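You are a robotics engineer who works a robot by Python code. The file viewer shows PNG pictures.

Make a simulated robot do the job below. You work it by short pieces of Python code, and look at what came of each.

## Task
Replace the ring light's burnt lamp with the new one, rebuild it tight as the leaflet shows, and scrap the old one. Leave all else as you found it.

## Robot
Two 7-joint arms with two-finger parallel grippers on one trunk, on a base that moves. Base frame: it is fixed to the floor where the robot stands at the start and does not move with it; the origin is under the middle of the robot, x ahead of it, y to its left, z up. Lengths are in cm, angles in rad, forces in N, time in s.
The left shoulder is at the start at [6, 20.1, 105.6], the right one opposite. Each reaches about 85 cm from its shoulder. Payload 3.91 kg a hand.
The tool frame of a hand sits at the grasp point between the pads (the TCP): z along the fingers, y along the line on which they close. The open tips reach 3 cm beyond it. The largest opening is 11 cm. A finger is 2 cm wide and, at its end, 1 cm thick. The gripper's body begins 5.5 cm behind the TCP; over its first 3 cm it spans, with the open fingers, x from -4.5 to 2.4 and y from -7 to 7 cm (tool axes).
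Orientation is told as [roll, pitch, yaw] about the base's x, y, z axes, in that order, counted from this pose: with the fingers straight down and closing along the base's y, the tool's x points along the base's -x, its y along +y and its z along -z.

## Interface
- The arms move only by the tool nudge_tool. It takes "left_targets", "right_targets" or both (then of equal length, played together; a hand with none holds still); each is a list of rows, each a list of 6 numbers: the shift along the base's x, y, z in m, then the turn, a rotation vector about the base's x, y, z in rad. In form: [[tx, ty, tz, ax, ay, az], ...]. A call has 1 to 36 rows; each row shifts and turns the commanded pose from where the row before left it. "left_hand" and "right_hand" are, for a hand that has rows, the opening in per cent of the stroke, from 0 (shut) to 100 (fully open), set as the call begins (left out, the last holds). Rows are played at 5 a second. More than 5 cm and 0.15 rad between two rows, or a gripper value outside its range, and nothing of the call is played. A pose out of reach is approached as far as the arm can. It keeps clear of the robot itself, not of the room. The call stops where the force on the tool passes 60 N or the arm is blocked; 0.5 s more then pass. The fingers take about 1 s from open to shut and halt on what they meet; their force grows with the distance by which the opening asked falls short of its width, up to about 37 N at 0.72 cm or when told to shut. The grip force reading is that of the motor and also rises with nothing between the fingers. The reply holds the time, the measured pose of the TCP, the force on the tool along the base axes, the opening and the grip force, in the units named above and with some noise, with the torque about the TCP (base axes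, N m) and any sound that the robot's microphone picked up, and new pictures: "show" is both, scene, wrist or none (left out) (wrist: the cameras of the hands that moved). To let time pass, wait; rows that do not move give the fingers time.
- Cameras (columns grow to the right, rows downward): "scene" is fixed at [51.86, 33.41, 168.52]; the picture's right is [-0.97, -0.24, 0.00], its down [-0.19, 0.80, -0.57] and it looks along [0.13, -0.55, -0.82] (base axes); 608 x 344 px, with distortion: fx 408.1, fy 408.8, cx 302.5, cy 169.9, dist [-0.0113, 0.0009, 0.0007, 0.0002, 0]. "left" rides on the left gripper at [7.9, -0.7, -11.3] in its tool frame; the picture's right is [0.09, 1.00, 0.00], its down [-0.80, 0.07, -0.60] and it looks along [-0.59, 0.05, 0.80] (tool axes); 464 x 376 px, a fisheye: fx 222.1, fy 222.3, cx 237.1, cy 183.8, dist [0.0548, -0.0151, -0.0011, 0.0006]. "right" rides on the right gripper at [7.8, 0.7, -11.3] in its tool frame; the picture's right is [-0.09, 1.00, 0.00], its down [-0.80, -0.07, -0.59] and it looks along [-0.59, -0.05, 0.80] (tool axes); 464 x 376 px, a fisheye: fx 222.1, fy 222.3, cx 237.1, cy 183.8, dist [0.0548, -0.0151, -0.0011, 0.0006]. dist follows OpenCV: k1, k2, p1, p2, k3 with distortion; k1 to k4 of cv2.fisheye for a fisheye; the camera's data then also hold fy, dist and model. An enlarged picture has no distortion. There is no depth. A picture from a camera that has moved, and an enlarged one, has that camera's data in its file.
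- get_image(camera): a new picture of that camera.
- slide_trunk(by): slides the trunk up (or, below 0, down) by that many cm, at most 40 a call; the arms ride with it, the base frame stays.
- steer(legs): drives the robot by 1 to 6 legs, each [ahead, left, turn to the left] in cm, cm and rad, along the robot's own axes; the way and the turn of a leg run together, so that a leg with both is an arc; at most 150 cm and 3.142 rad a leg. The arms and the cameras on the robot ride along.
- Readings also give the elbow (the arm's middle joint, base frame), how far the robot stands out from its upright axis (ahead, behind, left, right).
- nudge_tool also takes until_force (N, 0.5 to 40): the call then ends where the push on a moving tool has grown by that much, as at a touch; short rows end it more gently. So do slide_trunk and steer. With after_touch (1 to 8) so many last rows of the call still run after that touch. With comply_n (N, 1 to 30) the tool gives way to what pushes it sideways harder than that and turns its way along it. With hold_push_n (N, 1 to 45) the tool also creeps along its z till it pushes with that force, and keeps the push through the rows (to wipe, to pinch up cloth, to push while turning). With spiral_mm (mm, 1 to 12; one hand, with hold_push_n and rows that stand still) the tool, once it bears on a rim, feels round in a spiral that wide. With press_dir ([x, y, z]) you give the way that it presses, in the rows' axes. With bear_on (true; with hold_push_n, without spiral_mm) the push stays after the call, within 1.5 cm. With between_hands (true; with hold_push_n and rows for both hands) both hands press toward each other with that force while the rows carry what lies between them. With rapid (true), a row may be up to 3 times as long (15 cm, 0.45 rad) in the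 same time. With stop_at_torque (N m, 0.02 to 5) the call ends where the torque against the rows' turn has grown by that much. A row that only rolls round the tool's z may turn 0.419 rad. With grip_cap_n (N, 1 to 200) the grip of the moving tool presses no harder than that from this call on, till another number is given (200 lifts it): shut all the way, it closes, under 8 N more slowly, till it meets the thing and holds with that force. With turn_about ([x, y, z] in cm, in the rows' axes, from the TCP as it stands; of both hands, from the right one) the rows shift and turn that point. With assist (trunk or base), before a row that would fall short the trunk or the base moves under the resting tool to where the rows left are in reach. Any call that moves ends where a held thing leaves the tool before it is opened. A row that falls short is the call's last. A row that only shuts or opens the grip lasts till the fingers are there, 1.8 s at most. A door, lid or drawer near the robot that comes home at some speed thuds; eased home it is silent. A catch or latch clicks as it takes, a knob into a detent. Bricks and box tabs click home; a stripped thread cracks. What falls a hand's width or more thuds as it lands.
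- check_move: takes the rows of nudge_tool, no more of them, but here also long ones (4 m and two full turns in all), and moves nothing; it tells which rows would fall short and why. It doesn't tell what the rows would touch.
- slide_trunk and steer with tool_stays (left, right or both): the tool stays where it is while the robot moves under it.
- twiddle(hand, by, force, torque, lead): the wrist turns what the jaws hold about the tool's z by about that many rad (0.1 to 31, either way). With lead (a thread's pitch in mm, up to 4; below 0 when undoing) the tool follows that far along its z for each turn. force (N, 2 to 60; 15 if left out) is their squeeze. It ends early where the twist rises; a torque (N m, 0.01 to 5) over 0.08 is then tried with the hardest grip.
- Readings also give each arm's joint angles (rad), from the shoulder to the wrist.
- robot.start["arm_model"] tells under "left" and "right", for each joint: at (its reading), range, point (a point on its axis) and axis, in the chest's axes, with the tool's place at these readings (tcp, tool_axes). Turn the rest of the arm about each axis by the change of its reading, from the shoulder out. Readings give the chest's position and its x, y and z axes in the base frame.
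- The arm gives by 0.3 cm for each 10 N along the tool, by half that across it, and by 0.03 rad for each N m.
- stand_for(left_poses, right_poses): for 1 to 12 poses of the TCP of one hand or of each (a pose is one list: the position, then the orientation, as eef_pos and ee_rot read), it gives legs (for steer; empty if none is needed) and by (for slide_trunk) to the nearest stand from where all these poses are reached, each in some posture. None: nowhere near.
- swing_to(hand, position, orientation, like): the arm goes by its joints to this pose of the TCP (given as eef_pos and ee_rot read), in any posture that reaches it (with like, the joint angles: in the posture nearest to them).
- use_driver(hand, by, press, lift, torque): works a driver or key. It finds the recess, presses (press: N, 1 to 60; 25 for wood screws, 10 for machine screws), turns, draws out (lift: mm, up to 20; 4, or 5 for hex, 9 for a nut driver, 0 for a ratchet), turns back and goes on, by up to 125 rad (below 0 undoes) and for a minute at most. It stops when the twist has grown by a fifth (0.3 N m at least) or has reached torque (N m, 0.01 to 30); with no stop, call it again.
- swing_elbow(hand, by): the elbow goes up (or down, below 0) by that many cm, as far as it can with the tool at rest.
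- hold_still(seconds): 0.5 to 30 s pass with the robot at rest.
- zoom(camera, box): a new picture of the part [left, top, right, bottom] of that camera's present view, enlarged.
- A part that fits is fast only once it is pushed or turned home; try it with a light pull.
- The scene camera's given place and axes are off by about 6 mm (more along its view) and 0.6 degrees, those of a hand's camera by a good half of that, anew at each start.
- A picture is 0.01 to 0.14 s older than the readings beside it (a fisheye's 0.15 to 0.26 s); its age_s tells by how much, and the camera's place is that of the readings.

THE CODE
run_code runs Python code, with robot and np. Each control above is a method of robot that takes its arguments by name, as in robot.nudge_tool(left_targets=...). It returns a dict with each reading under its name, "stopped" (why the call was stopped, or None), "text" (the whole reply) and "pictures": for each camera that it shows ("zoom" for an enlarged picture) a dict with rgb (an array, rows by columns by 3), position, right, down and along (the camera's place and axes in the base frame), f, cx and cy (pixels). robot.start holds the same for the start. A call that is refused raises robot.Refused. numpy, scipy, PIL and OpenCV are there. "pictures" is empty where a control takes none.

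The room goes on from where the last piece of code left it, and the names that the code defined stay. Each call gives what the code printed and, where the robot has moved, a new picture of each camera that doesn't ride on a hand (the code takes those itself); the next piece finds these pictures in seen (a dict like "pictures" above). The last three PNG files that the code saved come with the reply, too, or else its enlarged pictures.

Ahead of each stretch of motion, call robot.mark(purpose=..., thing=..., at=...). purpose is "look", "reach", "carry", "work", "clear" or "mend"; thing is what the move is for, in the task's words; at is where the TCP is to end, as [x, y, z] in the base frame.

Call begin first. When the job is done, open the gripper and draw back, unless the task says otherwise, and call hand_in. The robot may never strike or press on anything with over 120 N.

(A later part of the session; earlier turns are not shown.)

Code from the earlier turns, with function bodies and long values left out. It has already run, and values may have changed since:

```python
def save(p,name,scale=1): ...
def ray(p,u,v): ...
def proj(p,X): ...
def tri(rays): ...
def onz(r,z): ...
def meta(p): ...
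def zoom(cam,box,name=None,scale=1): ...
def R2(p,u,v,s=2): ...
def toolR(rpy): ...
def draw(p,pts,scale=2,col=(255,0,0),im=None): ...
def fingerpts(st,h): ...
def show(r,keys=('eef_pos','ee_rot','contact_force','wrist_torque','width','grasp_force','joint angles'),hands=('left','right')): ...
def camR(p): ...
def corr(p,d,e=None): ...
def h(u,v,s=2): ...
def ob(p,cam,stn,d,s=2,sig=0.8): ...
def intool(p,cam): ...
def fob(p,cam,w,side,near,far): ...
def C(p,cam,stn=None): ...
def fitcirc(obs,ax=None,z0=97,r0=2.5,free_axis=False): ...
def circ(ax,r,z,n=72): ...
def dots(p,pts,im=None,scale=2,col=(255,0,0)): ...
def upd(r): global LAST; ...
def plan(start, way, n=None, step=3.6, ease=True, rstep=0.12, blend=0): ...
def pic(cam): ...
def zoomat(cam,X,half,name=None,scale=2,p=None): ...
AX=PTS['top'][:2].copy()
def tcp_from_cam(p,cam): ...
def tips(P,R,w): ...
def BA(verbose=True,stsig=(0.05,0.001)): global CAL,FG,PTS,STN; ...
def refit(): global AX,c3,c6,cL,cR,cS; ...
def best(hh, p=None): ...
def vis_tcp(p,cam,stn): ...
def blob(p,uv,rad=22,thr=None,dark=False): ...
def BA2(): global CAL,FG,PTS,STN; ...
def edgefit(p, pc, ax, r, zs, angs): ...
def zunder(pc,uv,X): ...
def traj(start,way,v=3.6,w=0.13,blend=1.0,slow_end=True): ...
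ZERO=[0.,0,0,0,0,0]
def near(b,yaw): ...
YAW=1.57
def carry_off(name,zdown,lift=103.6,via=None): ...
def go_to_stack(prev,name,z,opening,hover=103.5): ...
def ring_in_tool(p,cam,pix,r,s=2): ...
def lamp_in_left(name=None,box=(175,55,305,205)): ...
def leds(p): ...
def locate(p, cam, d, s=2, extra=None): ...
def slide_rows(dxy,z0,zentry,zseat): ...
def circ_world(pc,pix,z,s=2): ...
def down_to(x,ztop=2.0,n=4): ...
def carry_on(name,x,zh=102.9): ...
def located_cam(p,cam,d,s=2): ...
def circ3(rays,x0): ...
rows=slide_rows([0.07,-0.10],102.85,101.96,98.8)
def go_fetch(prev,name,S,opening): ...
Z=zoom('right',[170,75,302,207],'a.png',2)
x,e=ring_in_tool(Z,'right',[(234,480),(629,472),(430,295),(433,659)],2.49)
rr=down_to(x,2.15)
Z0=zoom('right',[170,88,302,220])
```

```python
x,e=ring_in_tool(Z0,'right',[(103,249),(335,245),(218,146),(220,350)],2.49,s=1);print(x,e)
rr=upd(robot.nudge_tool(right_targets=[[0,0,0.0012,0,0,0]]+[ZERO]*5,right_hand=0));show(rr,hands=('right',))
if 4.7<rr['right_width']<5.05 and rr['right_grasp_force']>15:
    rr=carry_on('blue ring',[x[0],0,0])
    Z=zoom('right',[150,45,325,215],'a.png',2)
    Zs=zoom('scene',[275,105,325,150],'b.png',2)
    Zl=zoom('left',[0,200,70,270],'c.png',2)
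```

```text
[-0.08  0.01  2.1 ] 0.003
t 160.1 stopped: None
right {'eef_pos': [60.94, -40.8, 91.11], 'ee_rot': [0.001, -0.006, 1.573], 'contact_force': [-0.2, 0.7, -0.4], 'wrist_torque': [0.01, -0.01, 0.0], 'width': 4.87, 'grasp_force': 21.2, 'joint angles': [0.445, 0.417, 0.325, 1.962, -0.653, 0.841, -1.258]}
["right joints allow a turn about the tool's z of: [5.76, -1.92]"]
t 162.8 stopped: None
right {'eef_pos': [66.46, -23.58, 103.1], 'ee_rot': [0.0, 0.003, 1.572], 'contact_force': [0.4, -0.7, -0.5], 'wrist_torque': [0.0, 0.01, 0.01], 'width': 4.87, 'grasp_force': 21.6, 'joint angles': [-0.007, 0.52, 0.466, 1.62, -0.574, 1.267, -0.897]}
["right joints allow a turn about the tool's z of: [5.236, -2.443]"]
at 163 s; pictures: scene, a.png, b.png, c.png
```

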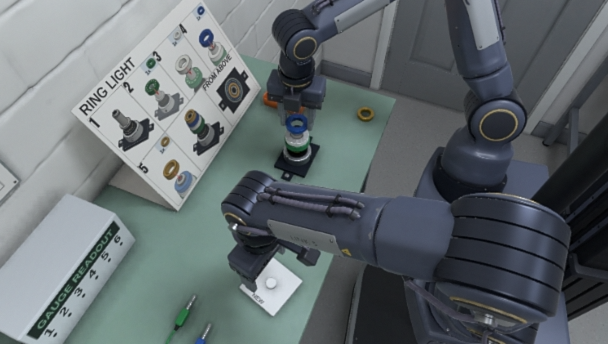

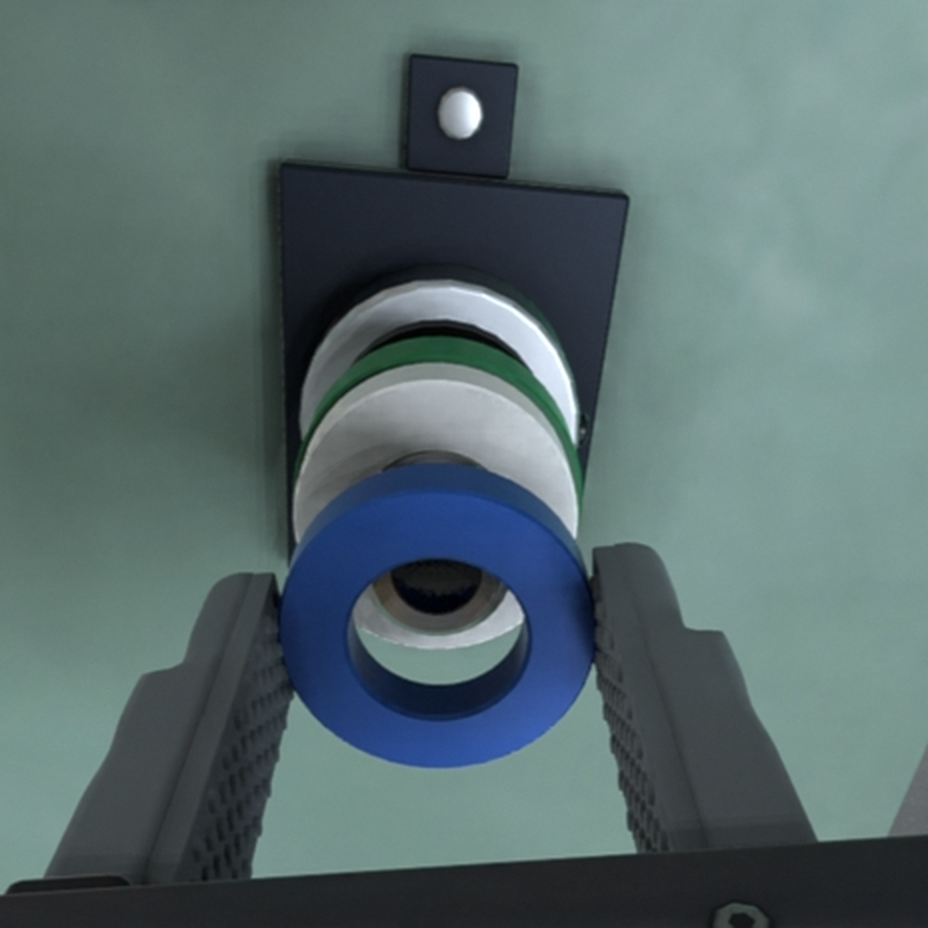

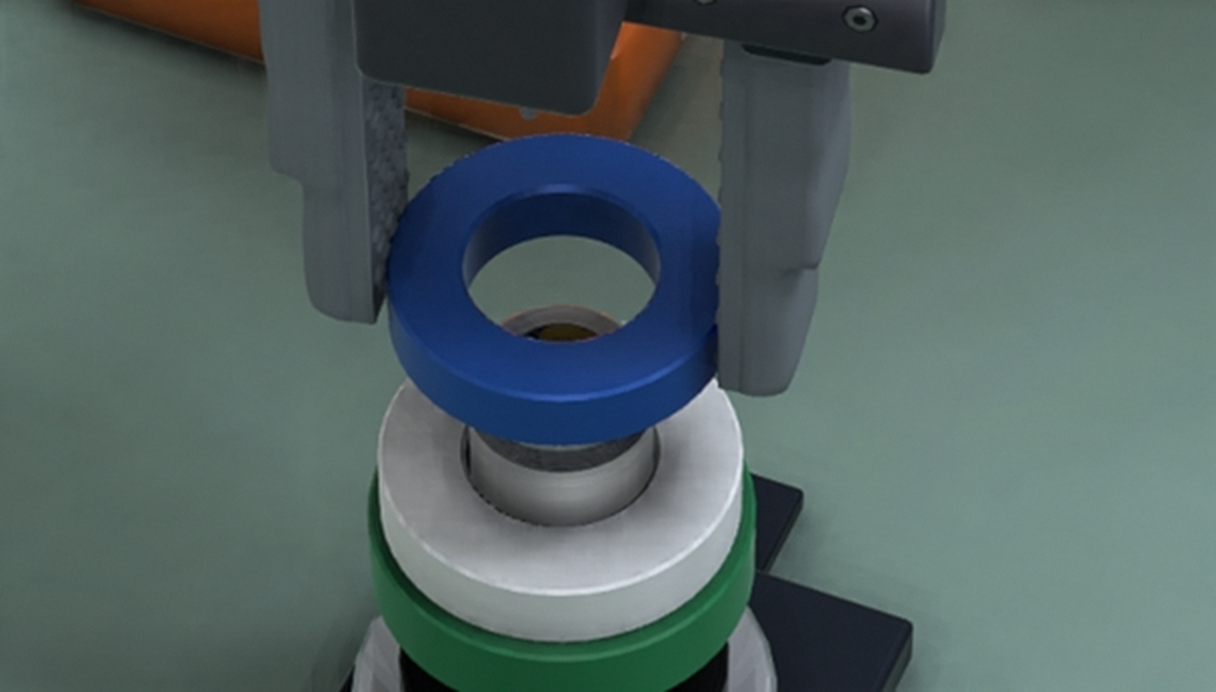

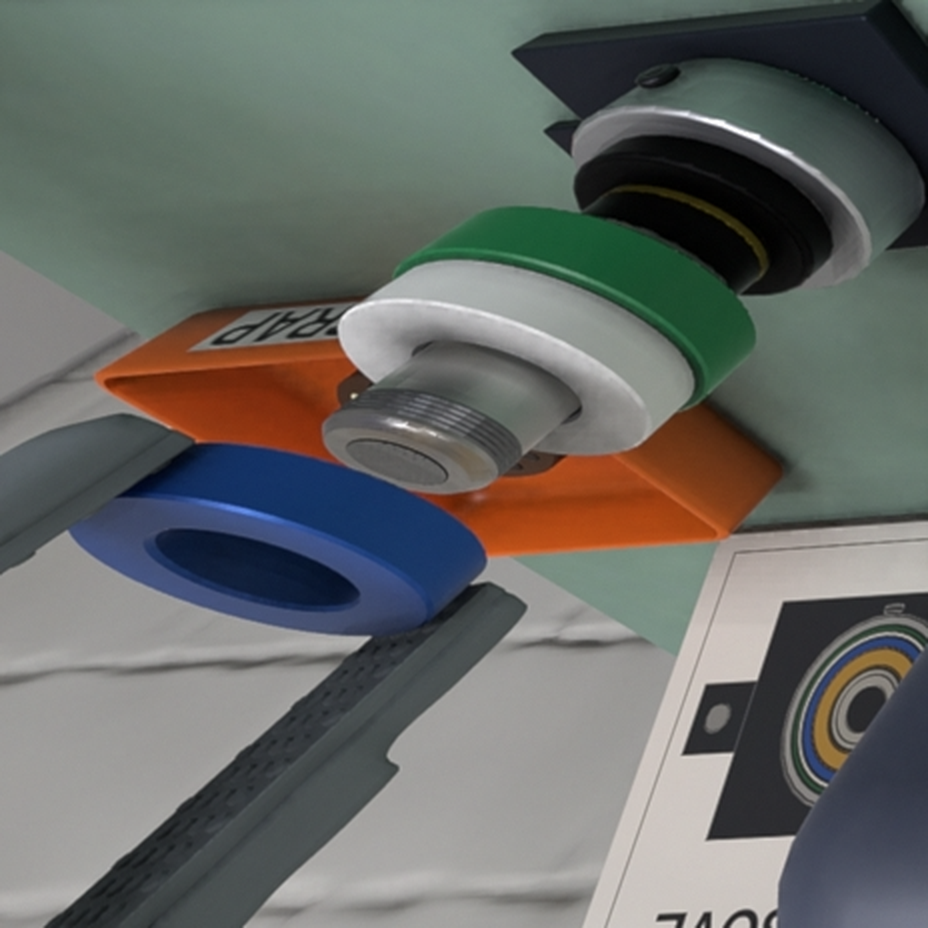

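```python
q,e_,res_=located_cam(Z,'right',{'sF':(461,113),'pA':(630,196),'pD':(282,165)});print(e_,res_,tcp_from_cam(Z,'right')[0])
hp=[(280,625),(596,620),(437,490),(439,768)];sp=[(389,265),(562,401),(563,133),(440,172),(700,185)]
c3_,er=circ3([R2(q,*u) for u in hp]+[R2(C(Zs,'scene'),*u) for u in sp],[*AX,100.8,2.5]);print(c3_,er)
xi,_=ring_in_tool(Z,'right',hp,2.49);print('in tool',xi, AX)
d=AX-c3_[:2];d[0]-=0.02;print(d)
if np.abs(d).max()<0.3 and er<0.15:
    z0=c3_[2]+xi[2]
    rows=slide_rows(d,z0,101.95,100.0);print(len(rows),np.sum(rows,0)*100)
    robot.mark(purpose='carry',thing='blue ring',at=[AX[0],AX[1],100.0])
    rr=upd(robot.nudge_tool(right_targets=rows,until_force=7));show(rr,hands=('right',))
    Z=zoom('right',[170,70,302,202],'a.png',2);print(tcp_from_cam(Z,'right')[0])
    Zl=zoom('left',[0,190,70,260],'b.png',2)
```

```text
[-0.08  0.03  0.07  0.    0.   -0.  ] [ 0.9  0.5  0.1  0.3 -0.9 -0.7] [ 66.53 -23.58 103.  ]
[ 66.39 -23.56 100.99   2.47] 0.063
in tool [-0.11  0.    2.27] [ 66.43 -23.63]
[ 0.02 -0.07]
16 [ 0.02 -0.07 -3.8   0.    0.    0.  ]
t 166.1 stopped: stopped in row 14 (right hand): the force on the tool changed by as much as was asked; the commanded pose now lies on the row's line, as far along as the tool got
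right {'eef_pos': [66.52, -23.73, 99.9], 'ee_rot': [0.0, 0.001, 1.572], 'contact_force': [0.1, 0.6, 0.5], 'wrist_torque': [0.02, -0.01, -0.01], 'width': 4.87, 'grasp_force': 21.8, 'joint angles': [0.007, 0.557, 0.443, 1.669, -0.604, 1.182, -0.878]}
["right joints allow a turn about the tool's z of: [5.236, -2.443]", "stopped in row 14 (right hand): the force on the tool changed by as much as was asked; the commanded pose now lies on the row's line, as far along as the tool got"]
[ 66.62 -23.82  99.84]
at 166 s; pictures: scene, a.png, b.png
```

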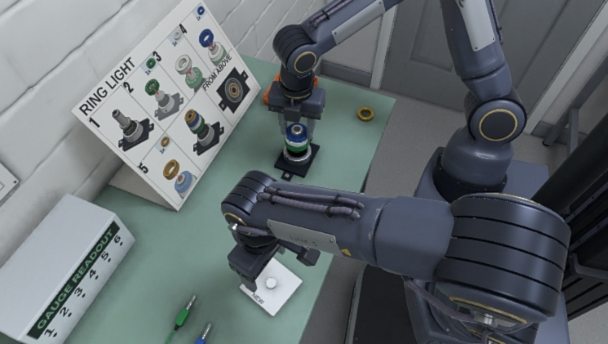

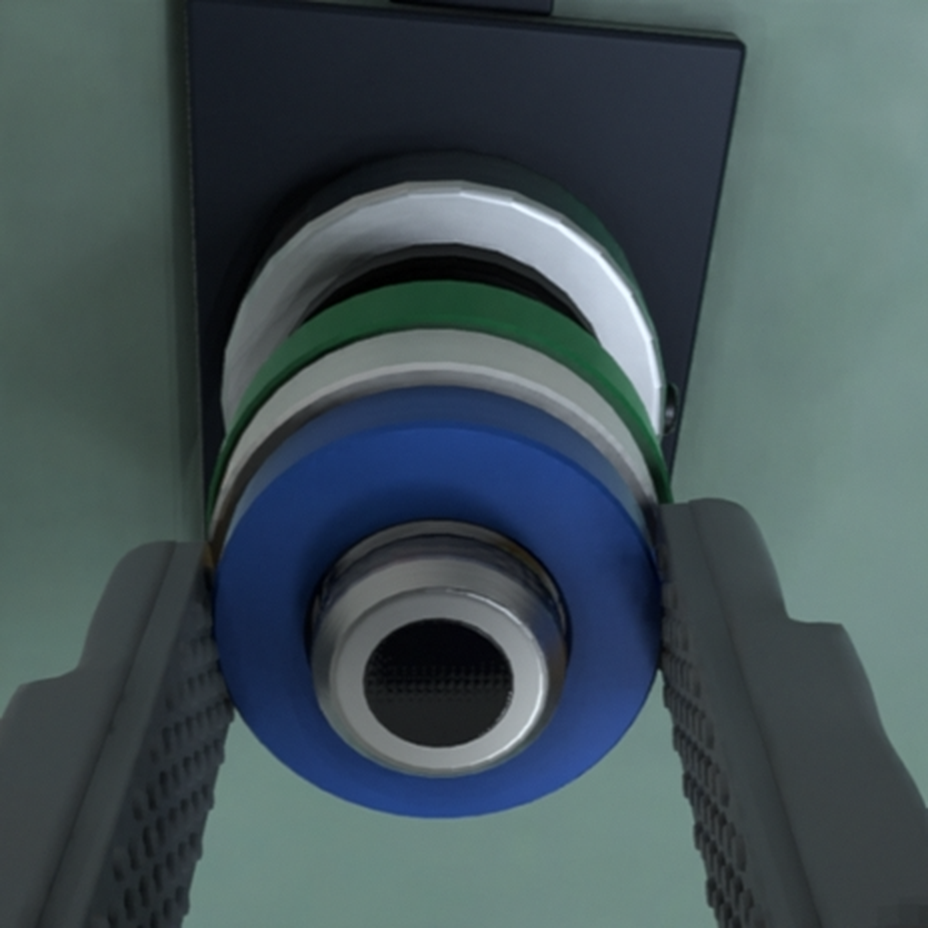

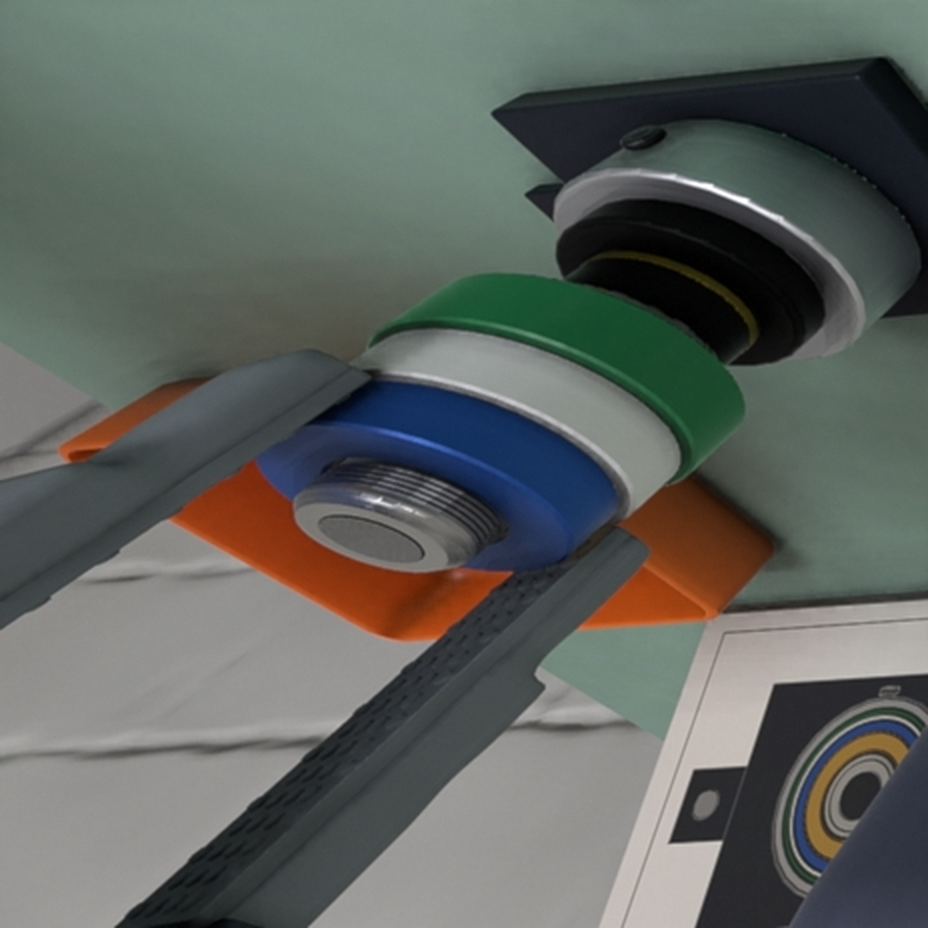

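```python
rr=go_fetch('blue ring','brass nut',[52.5,-41.08],57)
rr=upd(robot.hold_still(seconds=0.5))
Z=zoom('right',[170,75,302,207],'a.png',2);print(best('right'))
```

```text
t 169.7 stopped: None
right {'eef_pos': [52.34, -41.03, 93.58], 'ee_rot': [0.001, 0.001, 1.572], 'contact_force': [0.1, 0.4, 0.3], 'wrist_torque': [-0.03, -0.02, 0.0], 'width': 6.26, 'grasp_force': 0.1, 'joint angles': [0.454, 0.143, 0.271, 2.229, -0.557, 0.787, -1.354]}
["right joints allow a turn about the tool's z of: [4.363, -1.745]"]
[ 52.4  -41.05  93.61   0.    -0.     1.57]
at 170 s; pictures: scene, a.png
```

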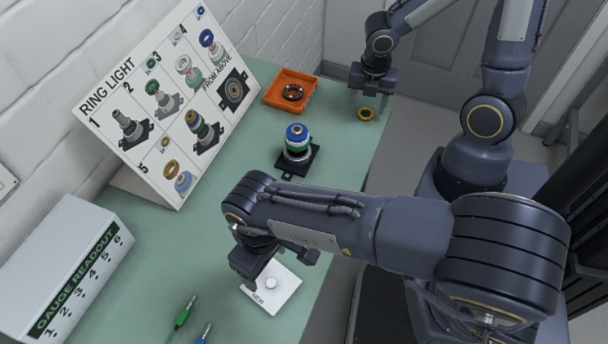

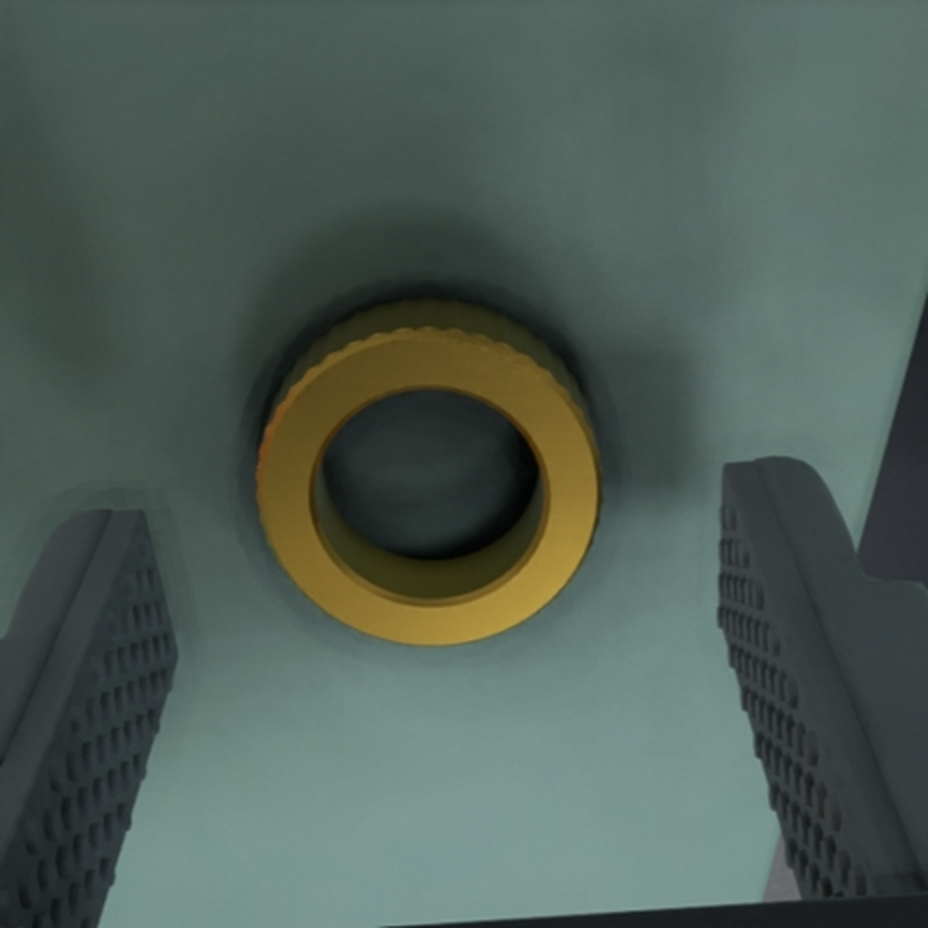

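```python
x,e=ring_in_tool(Z,'right',[(257,490),(602,480),(428,327),(432,646)],2.105);print(x,e)
rr=down_to(x,2.22);show(rr,hands=('right',))
Z0=zoom('right',[170,88,302,220],'a.png',2)
```

```text
[ 0.14 -0.12  4.45] 0.002
t 172.0 stopped: None
right {'eef_pos': [52.51, -41.14, 91.33], 'ee_rot': [0.001, 0.001, 1.572], 'contact_force': [0.3, 0.1, -0.2], 'wrist_torque': [0.05, 0.02, 0.01], 'width': 6.26, 'grasp_force': 0.1, 'joint angles': [0.454, 0.215, 0.244, 2.239, -0.627, 0.716, -1.3]}
["right joints allow a turn about the tool's z of: [5.934, -1.745]"]
at 172 s; pictures: scene, a.png
```

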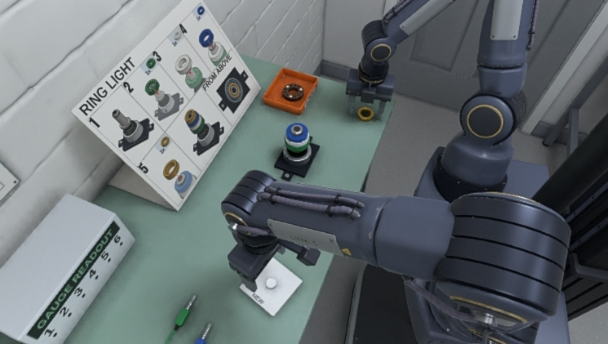

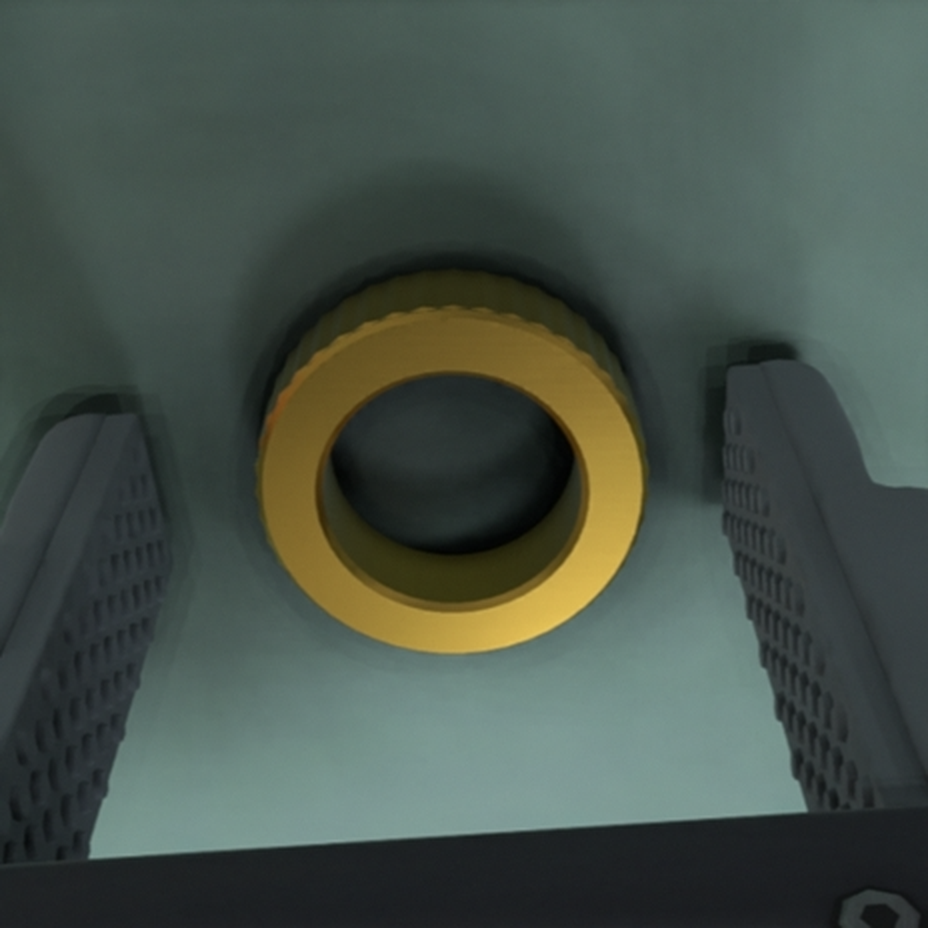

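```python
x,e=ring_in_tool(Z0,'right',[(257,487),(648,480),(450,307),(452,655)],2.105);print(x,e)
rr=upd(robot.nudge_tool(right_targets=[ZERO],right_hand=0));show(rr,hands=('right',))
if 3.95<rr['right_width']<4.25:
    rr=carry_on('brass nut',x,102.8)
    Z=zoom('right',[150,45,325,215],'a.png',2)
    Zs=zoom('scene',[275,105,325,150],'b.png',2)
    Zl=zoom('left',[0,200,70,270],'c.png',2)
```

```text
[0.09 0.17 2.23] 0.006
t 173.4 stopped: None
right {'eef_pos': [52.47, -41.1, 91.35], 'ee_rot': [0.0, -0.002, 1.567], 'contact_force': [0.1, -0.2, 0.1], 'wrist_torque': [-0.02, 0.03, -0.01], 'width': 4.14, 'grasp_force': 21.0, 'joint angles': [0.457, 0.211, 0.243, 2.241, -0.621, 0.714, -1.304]}
["right joints allow a turn about the tool's z of: [5.934, -1.745]"]
t 176.3 stopped: None
right {'eef_pos': [66.32, -23.33, 102.69], 'ee_rot': [-0.001, 0.0, 1.568], 'contact_force': [-0.5, -0.5, -1.2], 'wrist_torque': [0.01, -0.01, -0.05], 'width': 4.14, 'grasp_force': 20.1, 'joint angles': [-0.026, 0.518, 0.44, 1.628, -0.562, 1.248, -0.894]}
["right joints allow a turn about the tool's z of: [5.236, -2.443]"]
at 176 s; pictures: scene, a.png, b.png, c.png
```

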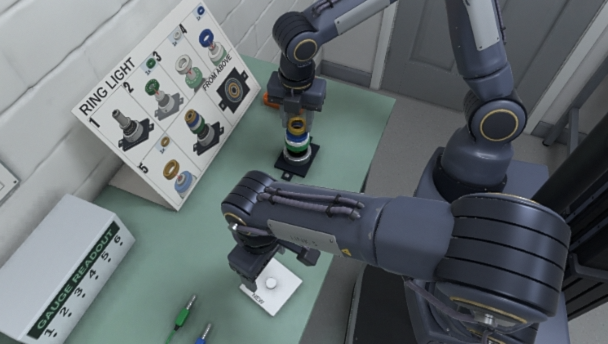

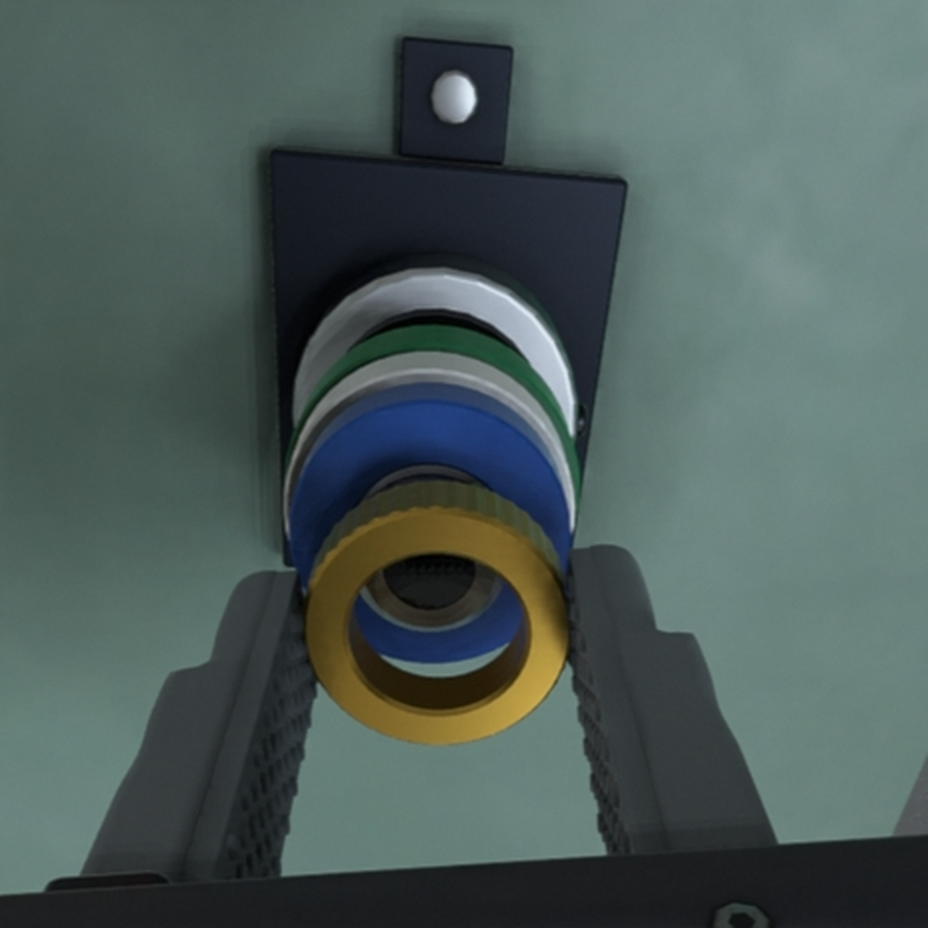

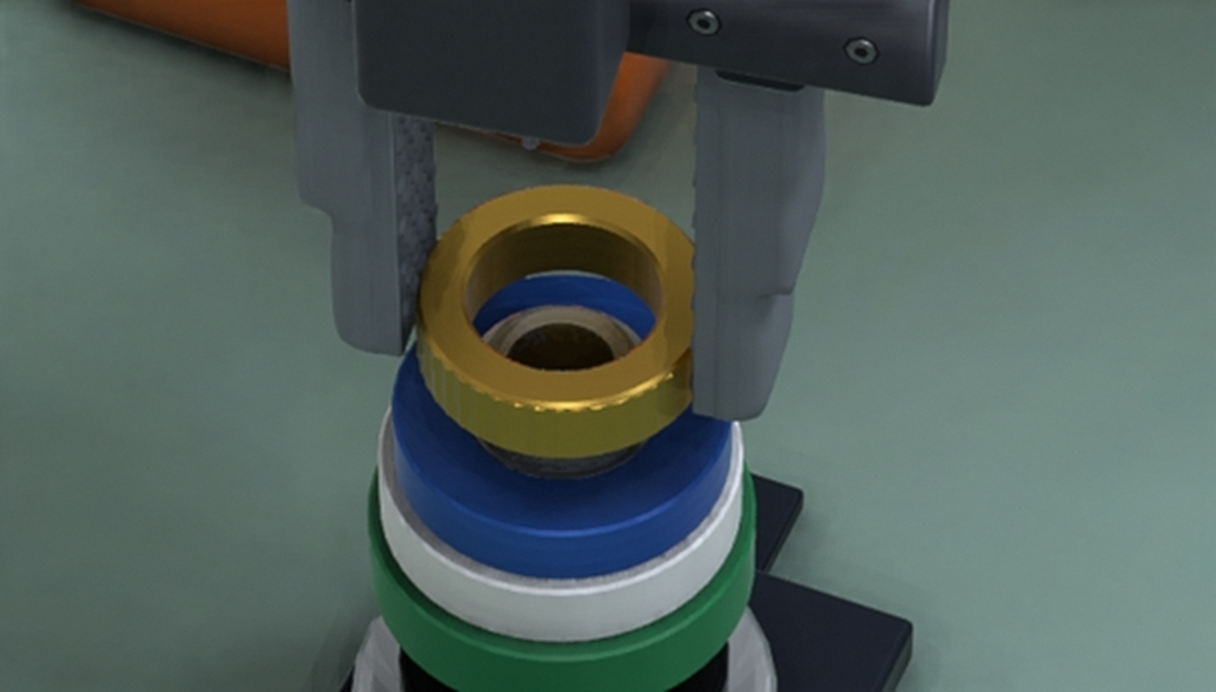

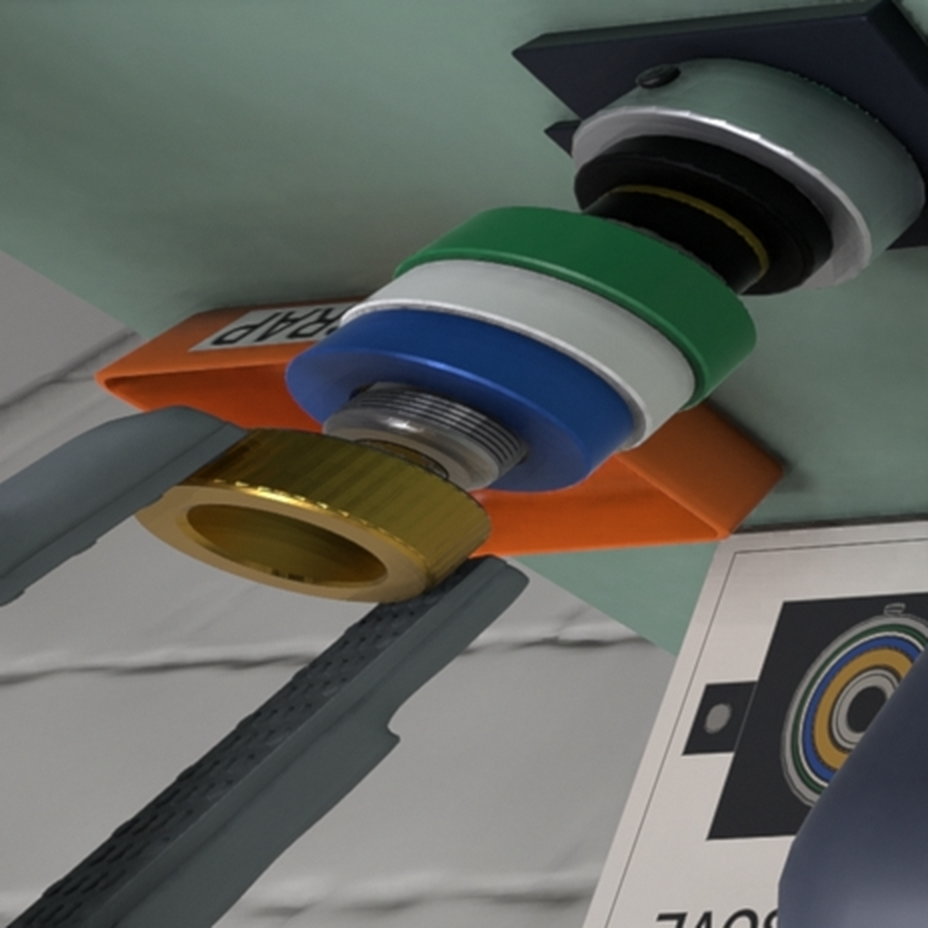

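```python
q,e_,res_=located_cam(Z,'right',{'sF':(455,97),'pA':(627,181),'pD':(272,152)});print(e_,res_,tcp_from_cam(Z,'right')[0])
hp=[(306,628),(571,622),(437,506),(440,745)];sp=[(418,300),(563,410),(563,184),(460,218),(670,216)]
c3_,er=circ3([R2(q,*u) for u in hp]+[R2(C(Zs,'scene'),*u) for u in sp],[*AX,100.5,2.1]);print(c3_,er)
xi,_=ring_in_tool(Z,'right',hp,2.105);print('in tool',xi, AX)
d=AX-c3_[:2];d[0]-=0.02;print(d)
if np.abs(d).max()<0.4 and er<0.15:
    rows=[[float(d[0]/100),float(d[1]/100),-0.001,0,0,0],[0,0,-0.002,0,0,0]]+[[0,0,-0.0012,0,0,0]]*12
    robot.mark(purpose='carry',thing='brass nut',at=[AX[0],AX[1],101.6])
    rr=upd(robot.nudge_tool(right_targets=rows,until_force=4));show(rr,hands=('right',))
    Z=zoom('right',[170,70,302,202],'a.png',2);print(tcp_from_cam(Z,'right')[0])
    Zl=zoom('left',[0,200,70,270],'b.png',2)
```

```text
[-0.05  0.08  0.1   0.    0.   -0.  ] [ 0.5  0.6  0.4  0.8 -0.8 -1.2] [ 66.38 -23.37 102.65]
[ 66.28 -23.36 100.59   2.1 ] 0.06
in tool [0.01 0.02 2.29] [ 66.43 -23.63]
[ 0.13 -0.27]
t 179.5 stopped: stopped in row 13 (right hand): the force on the tool changed by as much as was asked; the commanded pose now lies on the row's line, as far along as the tool got
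right {'eef_pos': [66.58, -23.68, 101.55], 'ee_rot': [0.0, -0.002, 1.568], 'contact_force': [-1.3, 0.4, -1.1], 'wrist_torque': [0.02, 0.04, -0.01], 'width': 4.14, 'grasp_force': 20.5, 'joint angles': [0.002, 0.536, 0.454, 1.644, -0.585, 1.222, -0.887]}
["right joints allow a turn about the tool's z of: [5.236, -2.443]", "stopped in row 13 (right hand): the force on the tool changed by as much as was asked; the commanded pose now lies on the row's line, as far along as the tool got"]
[ 66.55 -23.66 101.53]
at 179 s; pictures: scene, a.png, b.png
```

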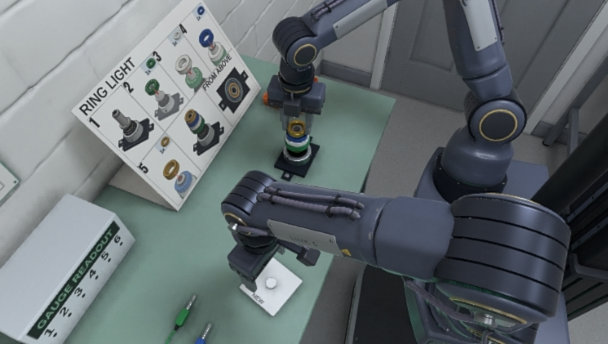

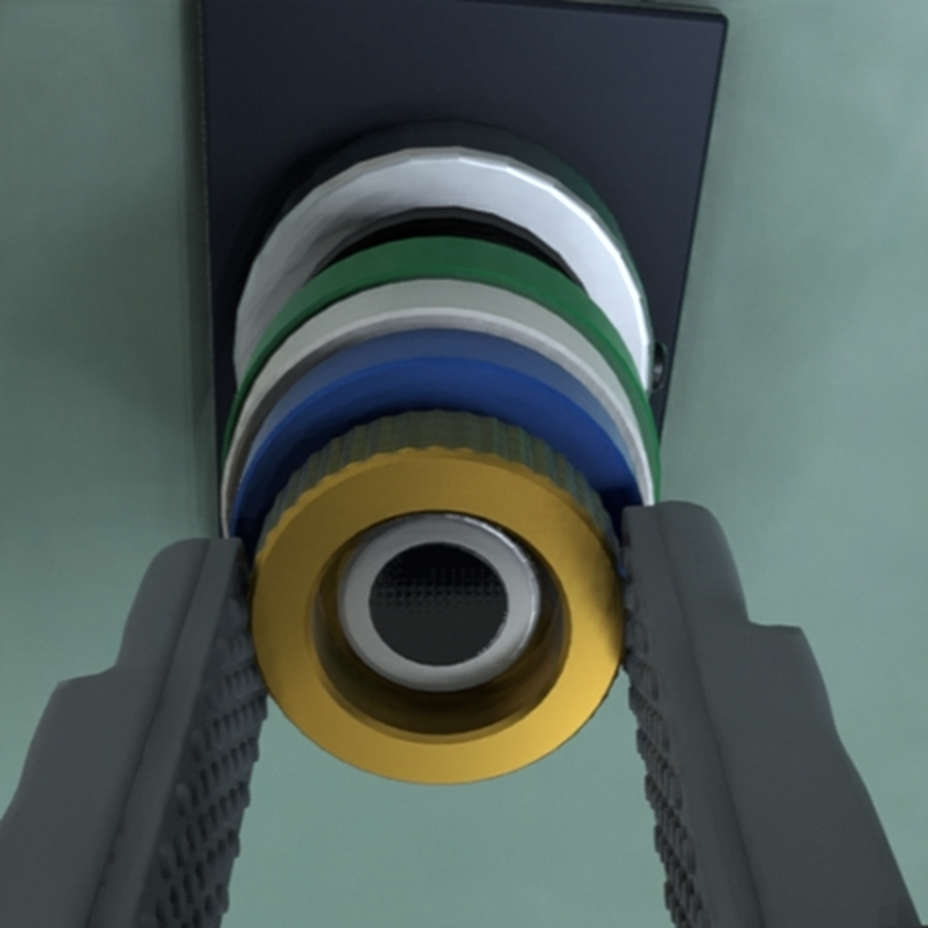

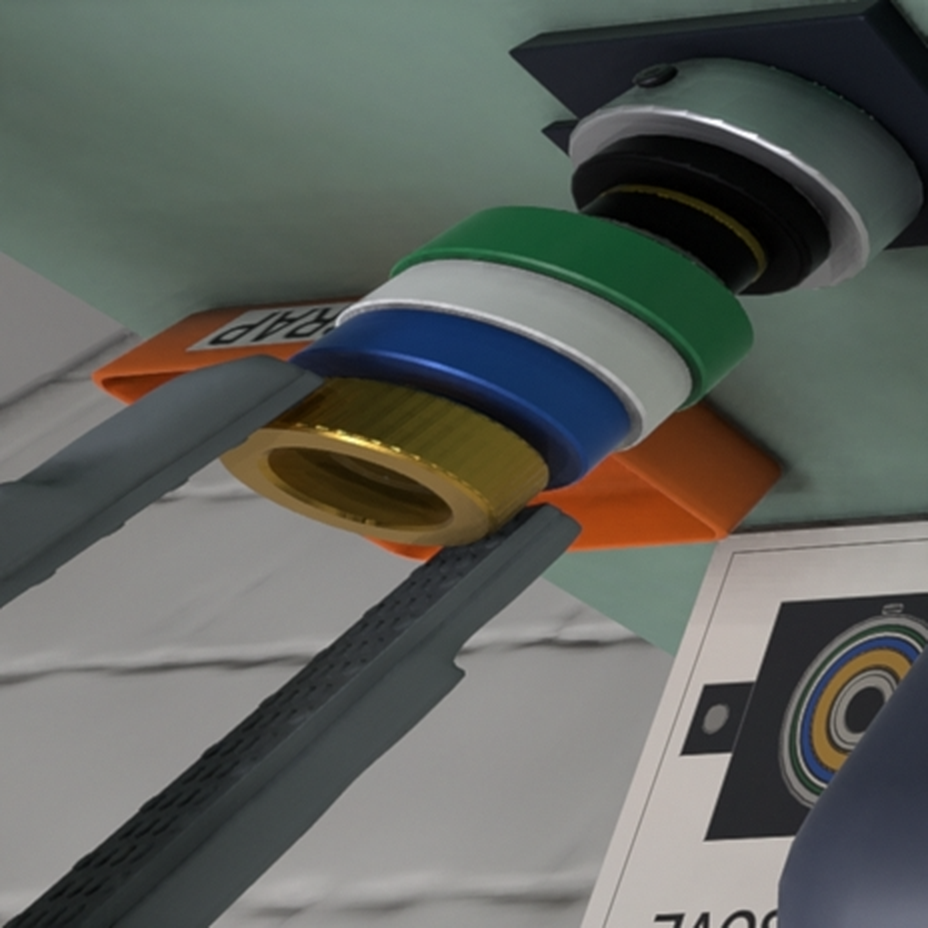

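```python
rows=[[0,0,0,0,0,-0.15]]+[[0,0,0,0,0,-0.28]]*12+[[0,0,0,0,0,-0.14]]
print(robot.check_move(right_targets=rows)['text'])
robot.mark(purpose='work',thing='brass nut',at=[AX[0],AX[1],101.2])
rr=upd(robot.nudge_tool(right_targets=rows,hold_push_n=5,stop_at_torque=0.5));show(rr,hands=('right',))
Z=zoom('right',[170,70,302,202],'a.png',2);print(tcp_from_cam(Z,'right')[0])
Zl=zoom('left',[0,200,70,270],'b.png',2)
```

```text
every row is in reach
t 182.7 stopped: None
right {'eef_pos': [66.53, -23.69, 101.47], 'ee_rot': [-0.002, 0.005, -2.075], 'contact_force': [-4.4, -1.0, 2.9], 'wrist_torque': [-0.03, -0.01, 0.0], 'width': 4.14, 'grasp_force': 20.8, 'joint angles': [-0.559, 0.518, -0.325, 1.644, -0.195, 1.103, 2.443]}
["right joints allow a turn about the tool's z of: [1.571, -5.934]"]
[ 66.56 -23.66 101.43]
at 183 s; pictures: scene, a.png, b.png
```

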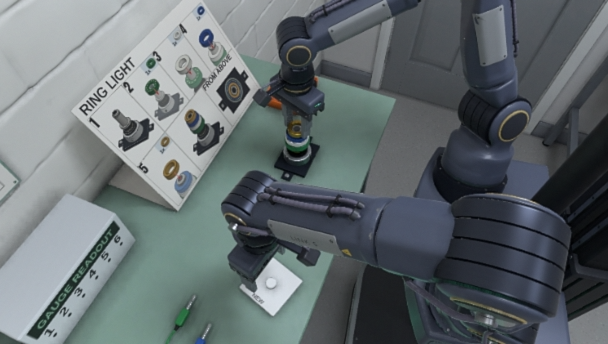

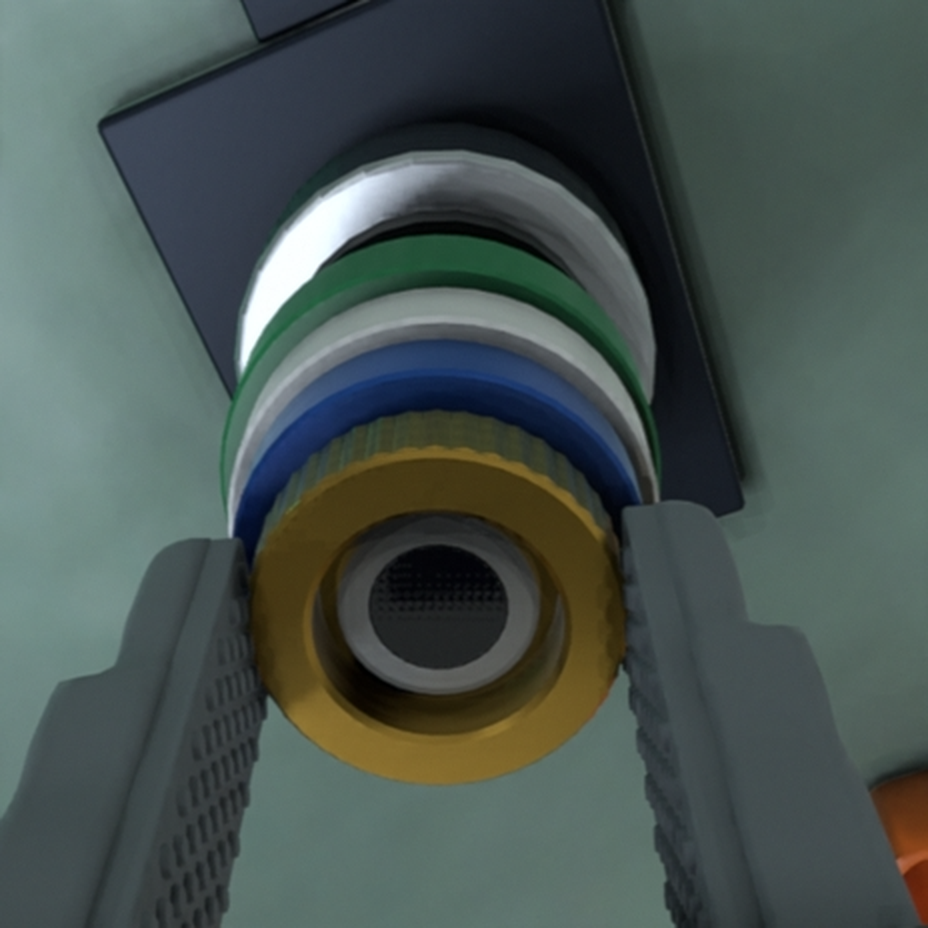

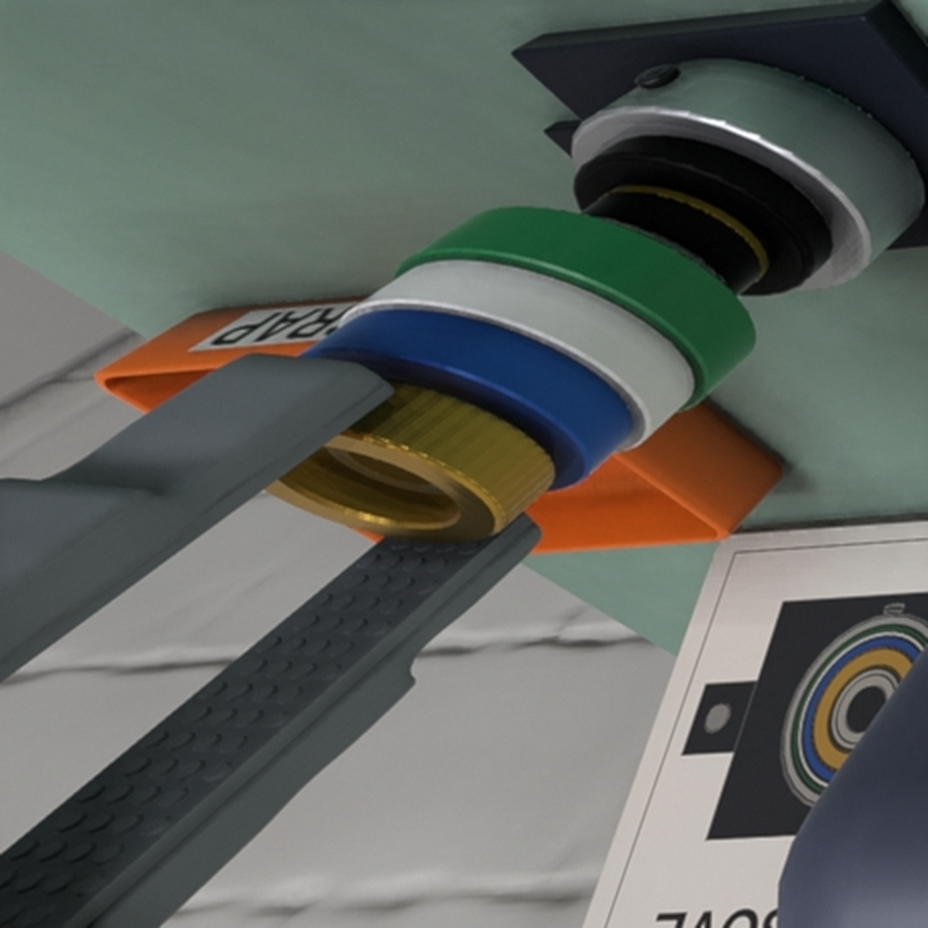

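```python
rr=upd(robot.nudge_tool(right_targets=[[-0.0006,0,0.0005,0,0,0]],grip_cap_n=200));show(rr,hands=('right',))
rr=upd(robot.twiddle(hand='right',by=22,force=20,torque=0.8,lead=1.2));show(rr,hands=('right',))
Z=zoom('right',[170,70,302,202],'a.png',2);print(tcp_from_cam(Z,'right')[0])
Zl=zoom('left',[0,200,70,270],'b.png',2)
Zs=zoom('scene',[272,112,322,172],'c.png',2)
```

```text
t 183.3 stopped: None
right {'eef_pos': [66.53, -23.68, 101.47], 'ee_rot': [-0.004, 0.003, -2.079], 'contact_force': [-4.4, -1.4, 4.1], 'wrist_torque': [-0.14, -0.14, 0.01], 'width': 4.07, 'grasp_force': 35.5, 'joint angles': [-0.559, 0.52, -0.325, 1.642, -0.195, 1.105, 2.447]}
["right joints allow a turn about the tool's z of: [1.571, -5.934]"]
t 252.8 stopped: it turns too hard, or the strokes slip, at about 0.58 N m
right {'eef_pos': [66.51, -23.59, 101.26], 'ee_rot': [-0.002, 0.006, -2.051], 'contact_force': [0.2, -0.3, -0.1], 'wrist_torque': [-0.01, 0.0, 0.04], 'width': 6.3, 'grasp_force': 0.1, 'joint angles': [-0.993, 0.719, -1.009, 1.648, 0.279, 1.112, 2.032]}
['fingers rolled: 15.341', 'strokes: 7', 'stopped: it turns too hard, or the strokes slip, at about 0.58 N m']
[ 66.54 -23.65 101.35]
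at 253 s; pictures: scene, a.png, b.png, c.png
```

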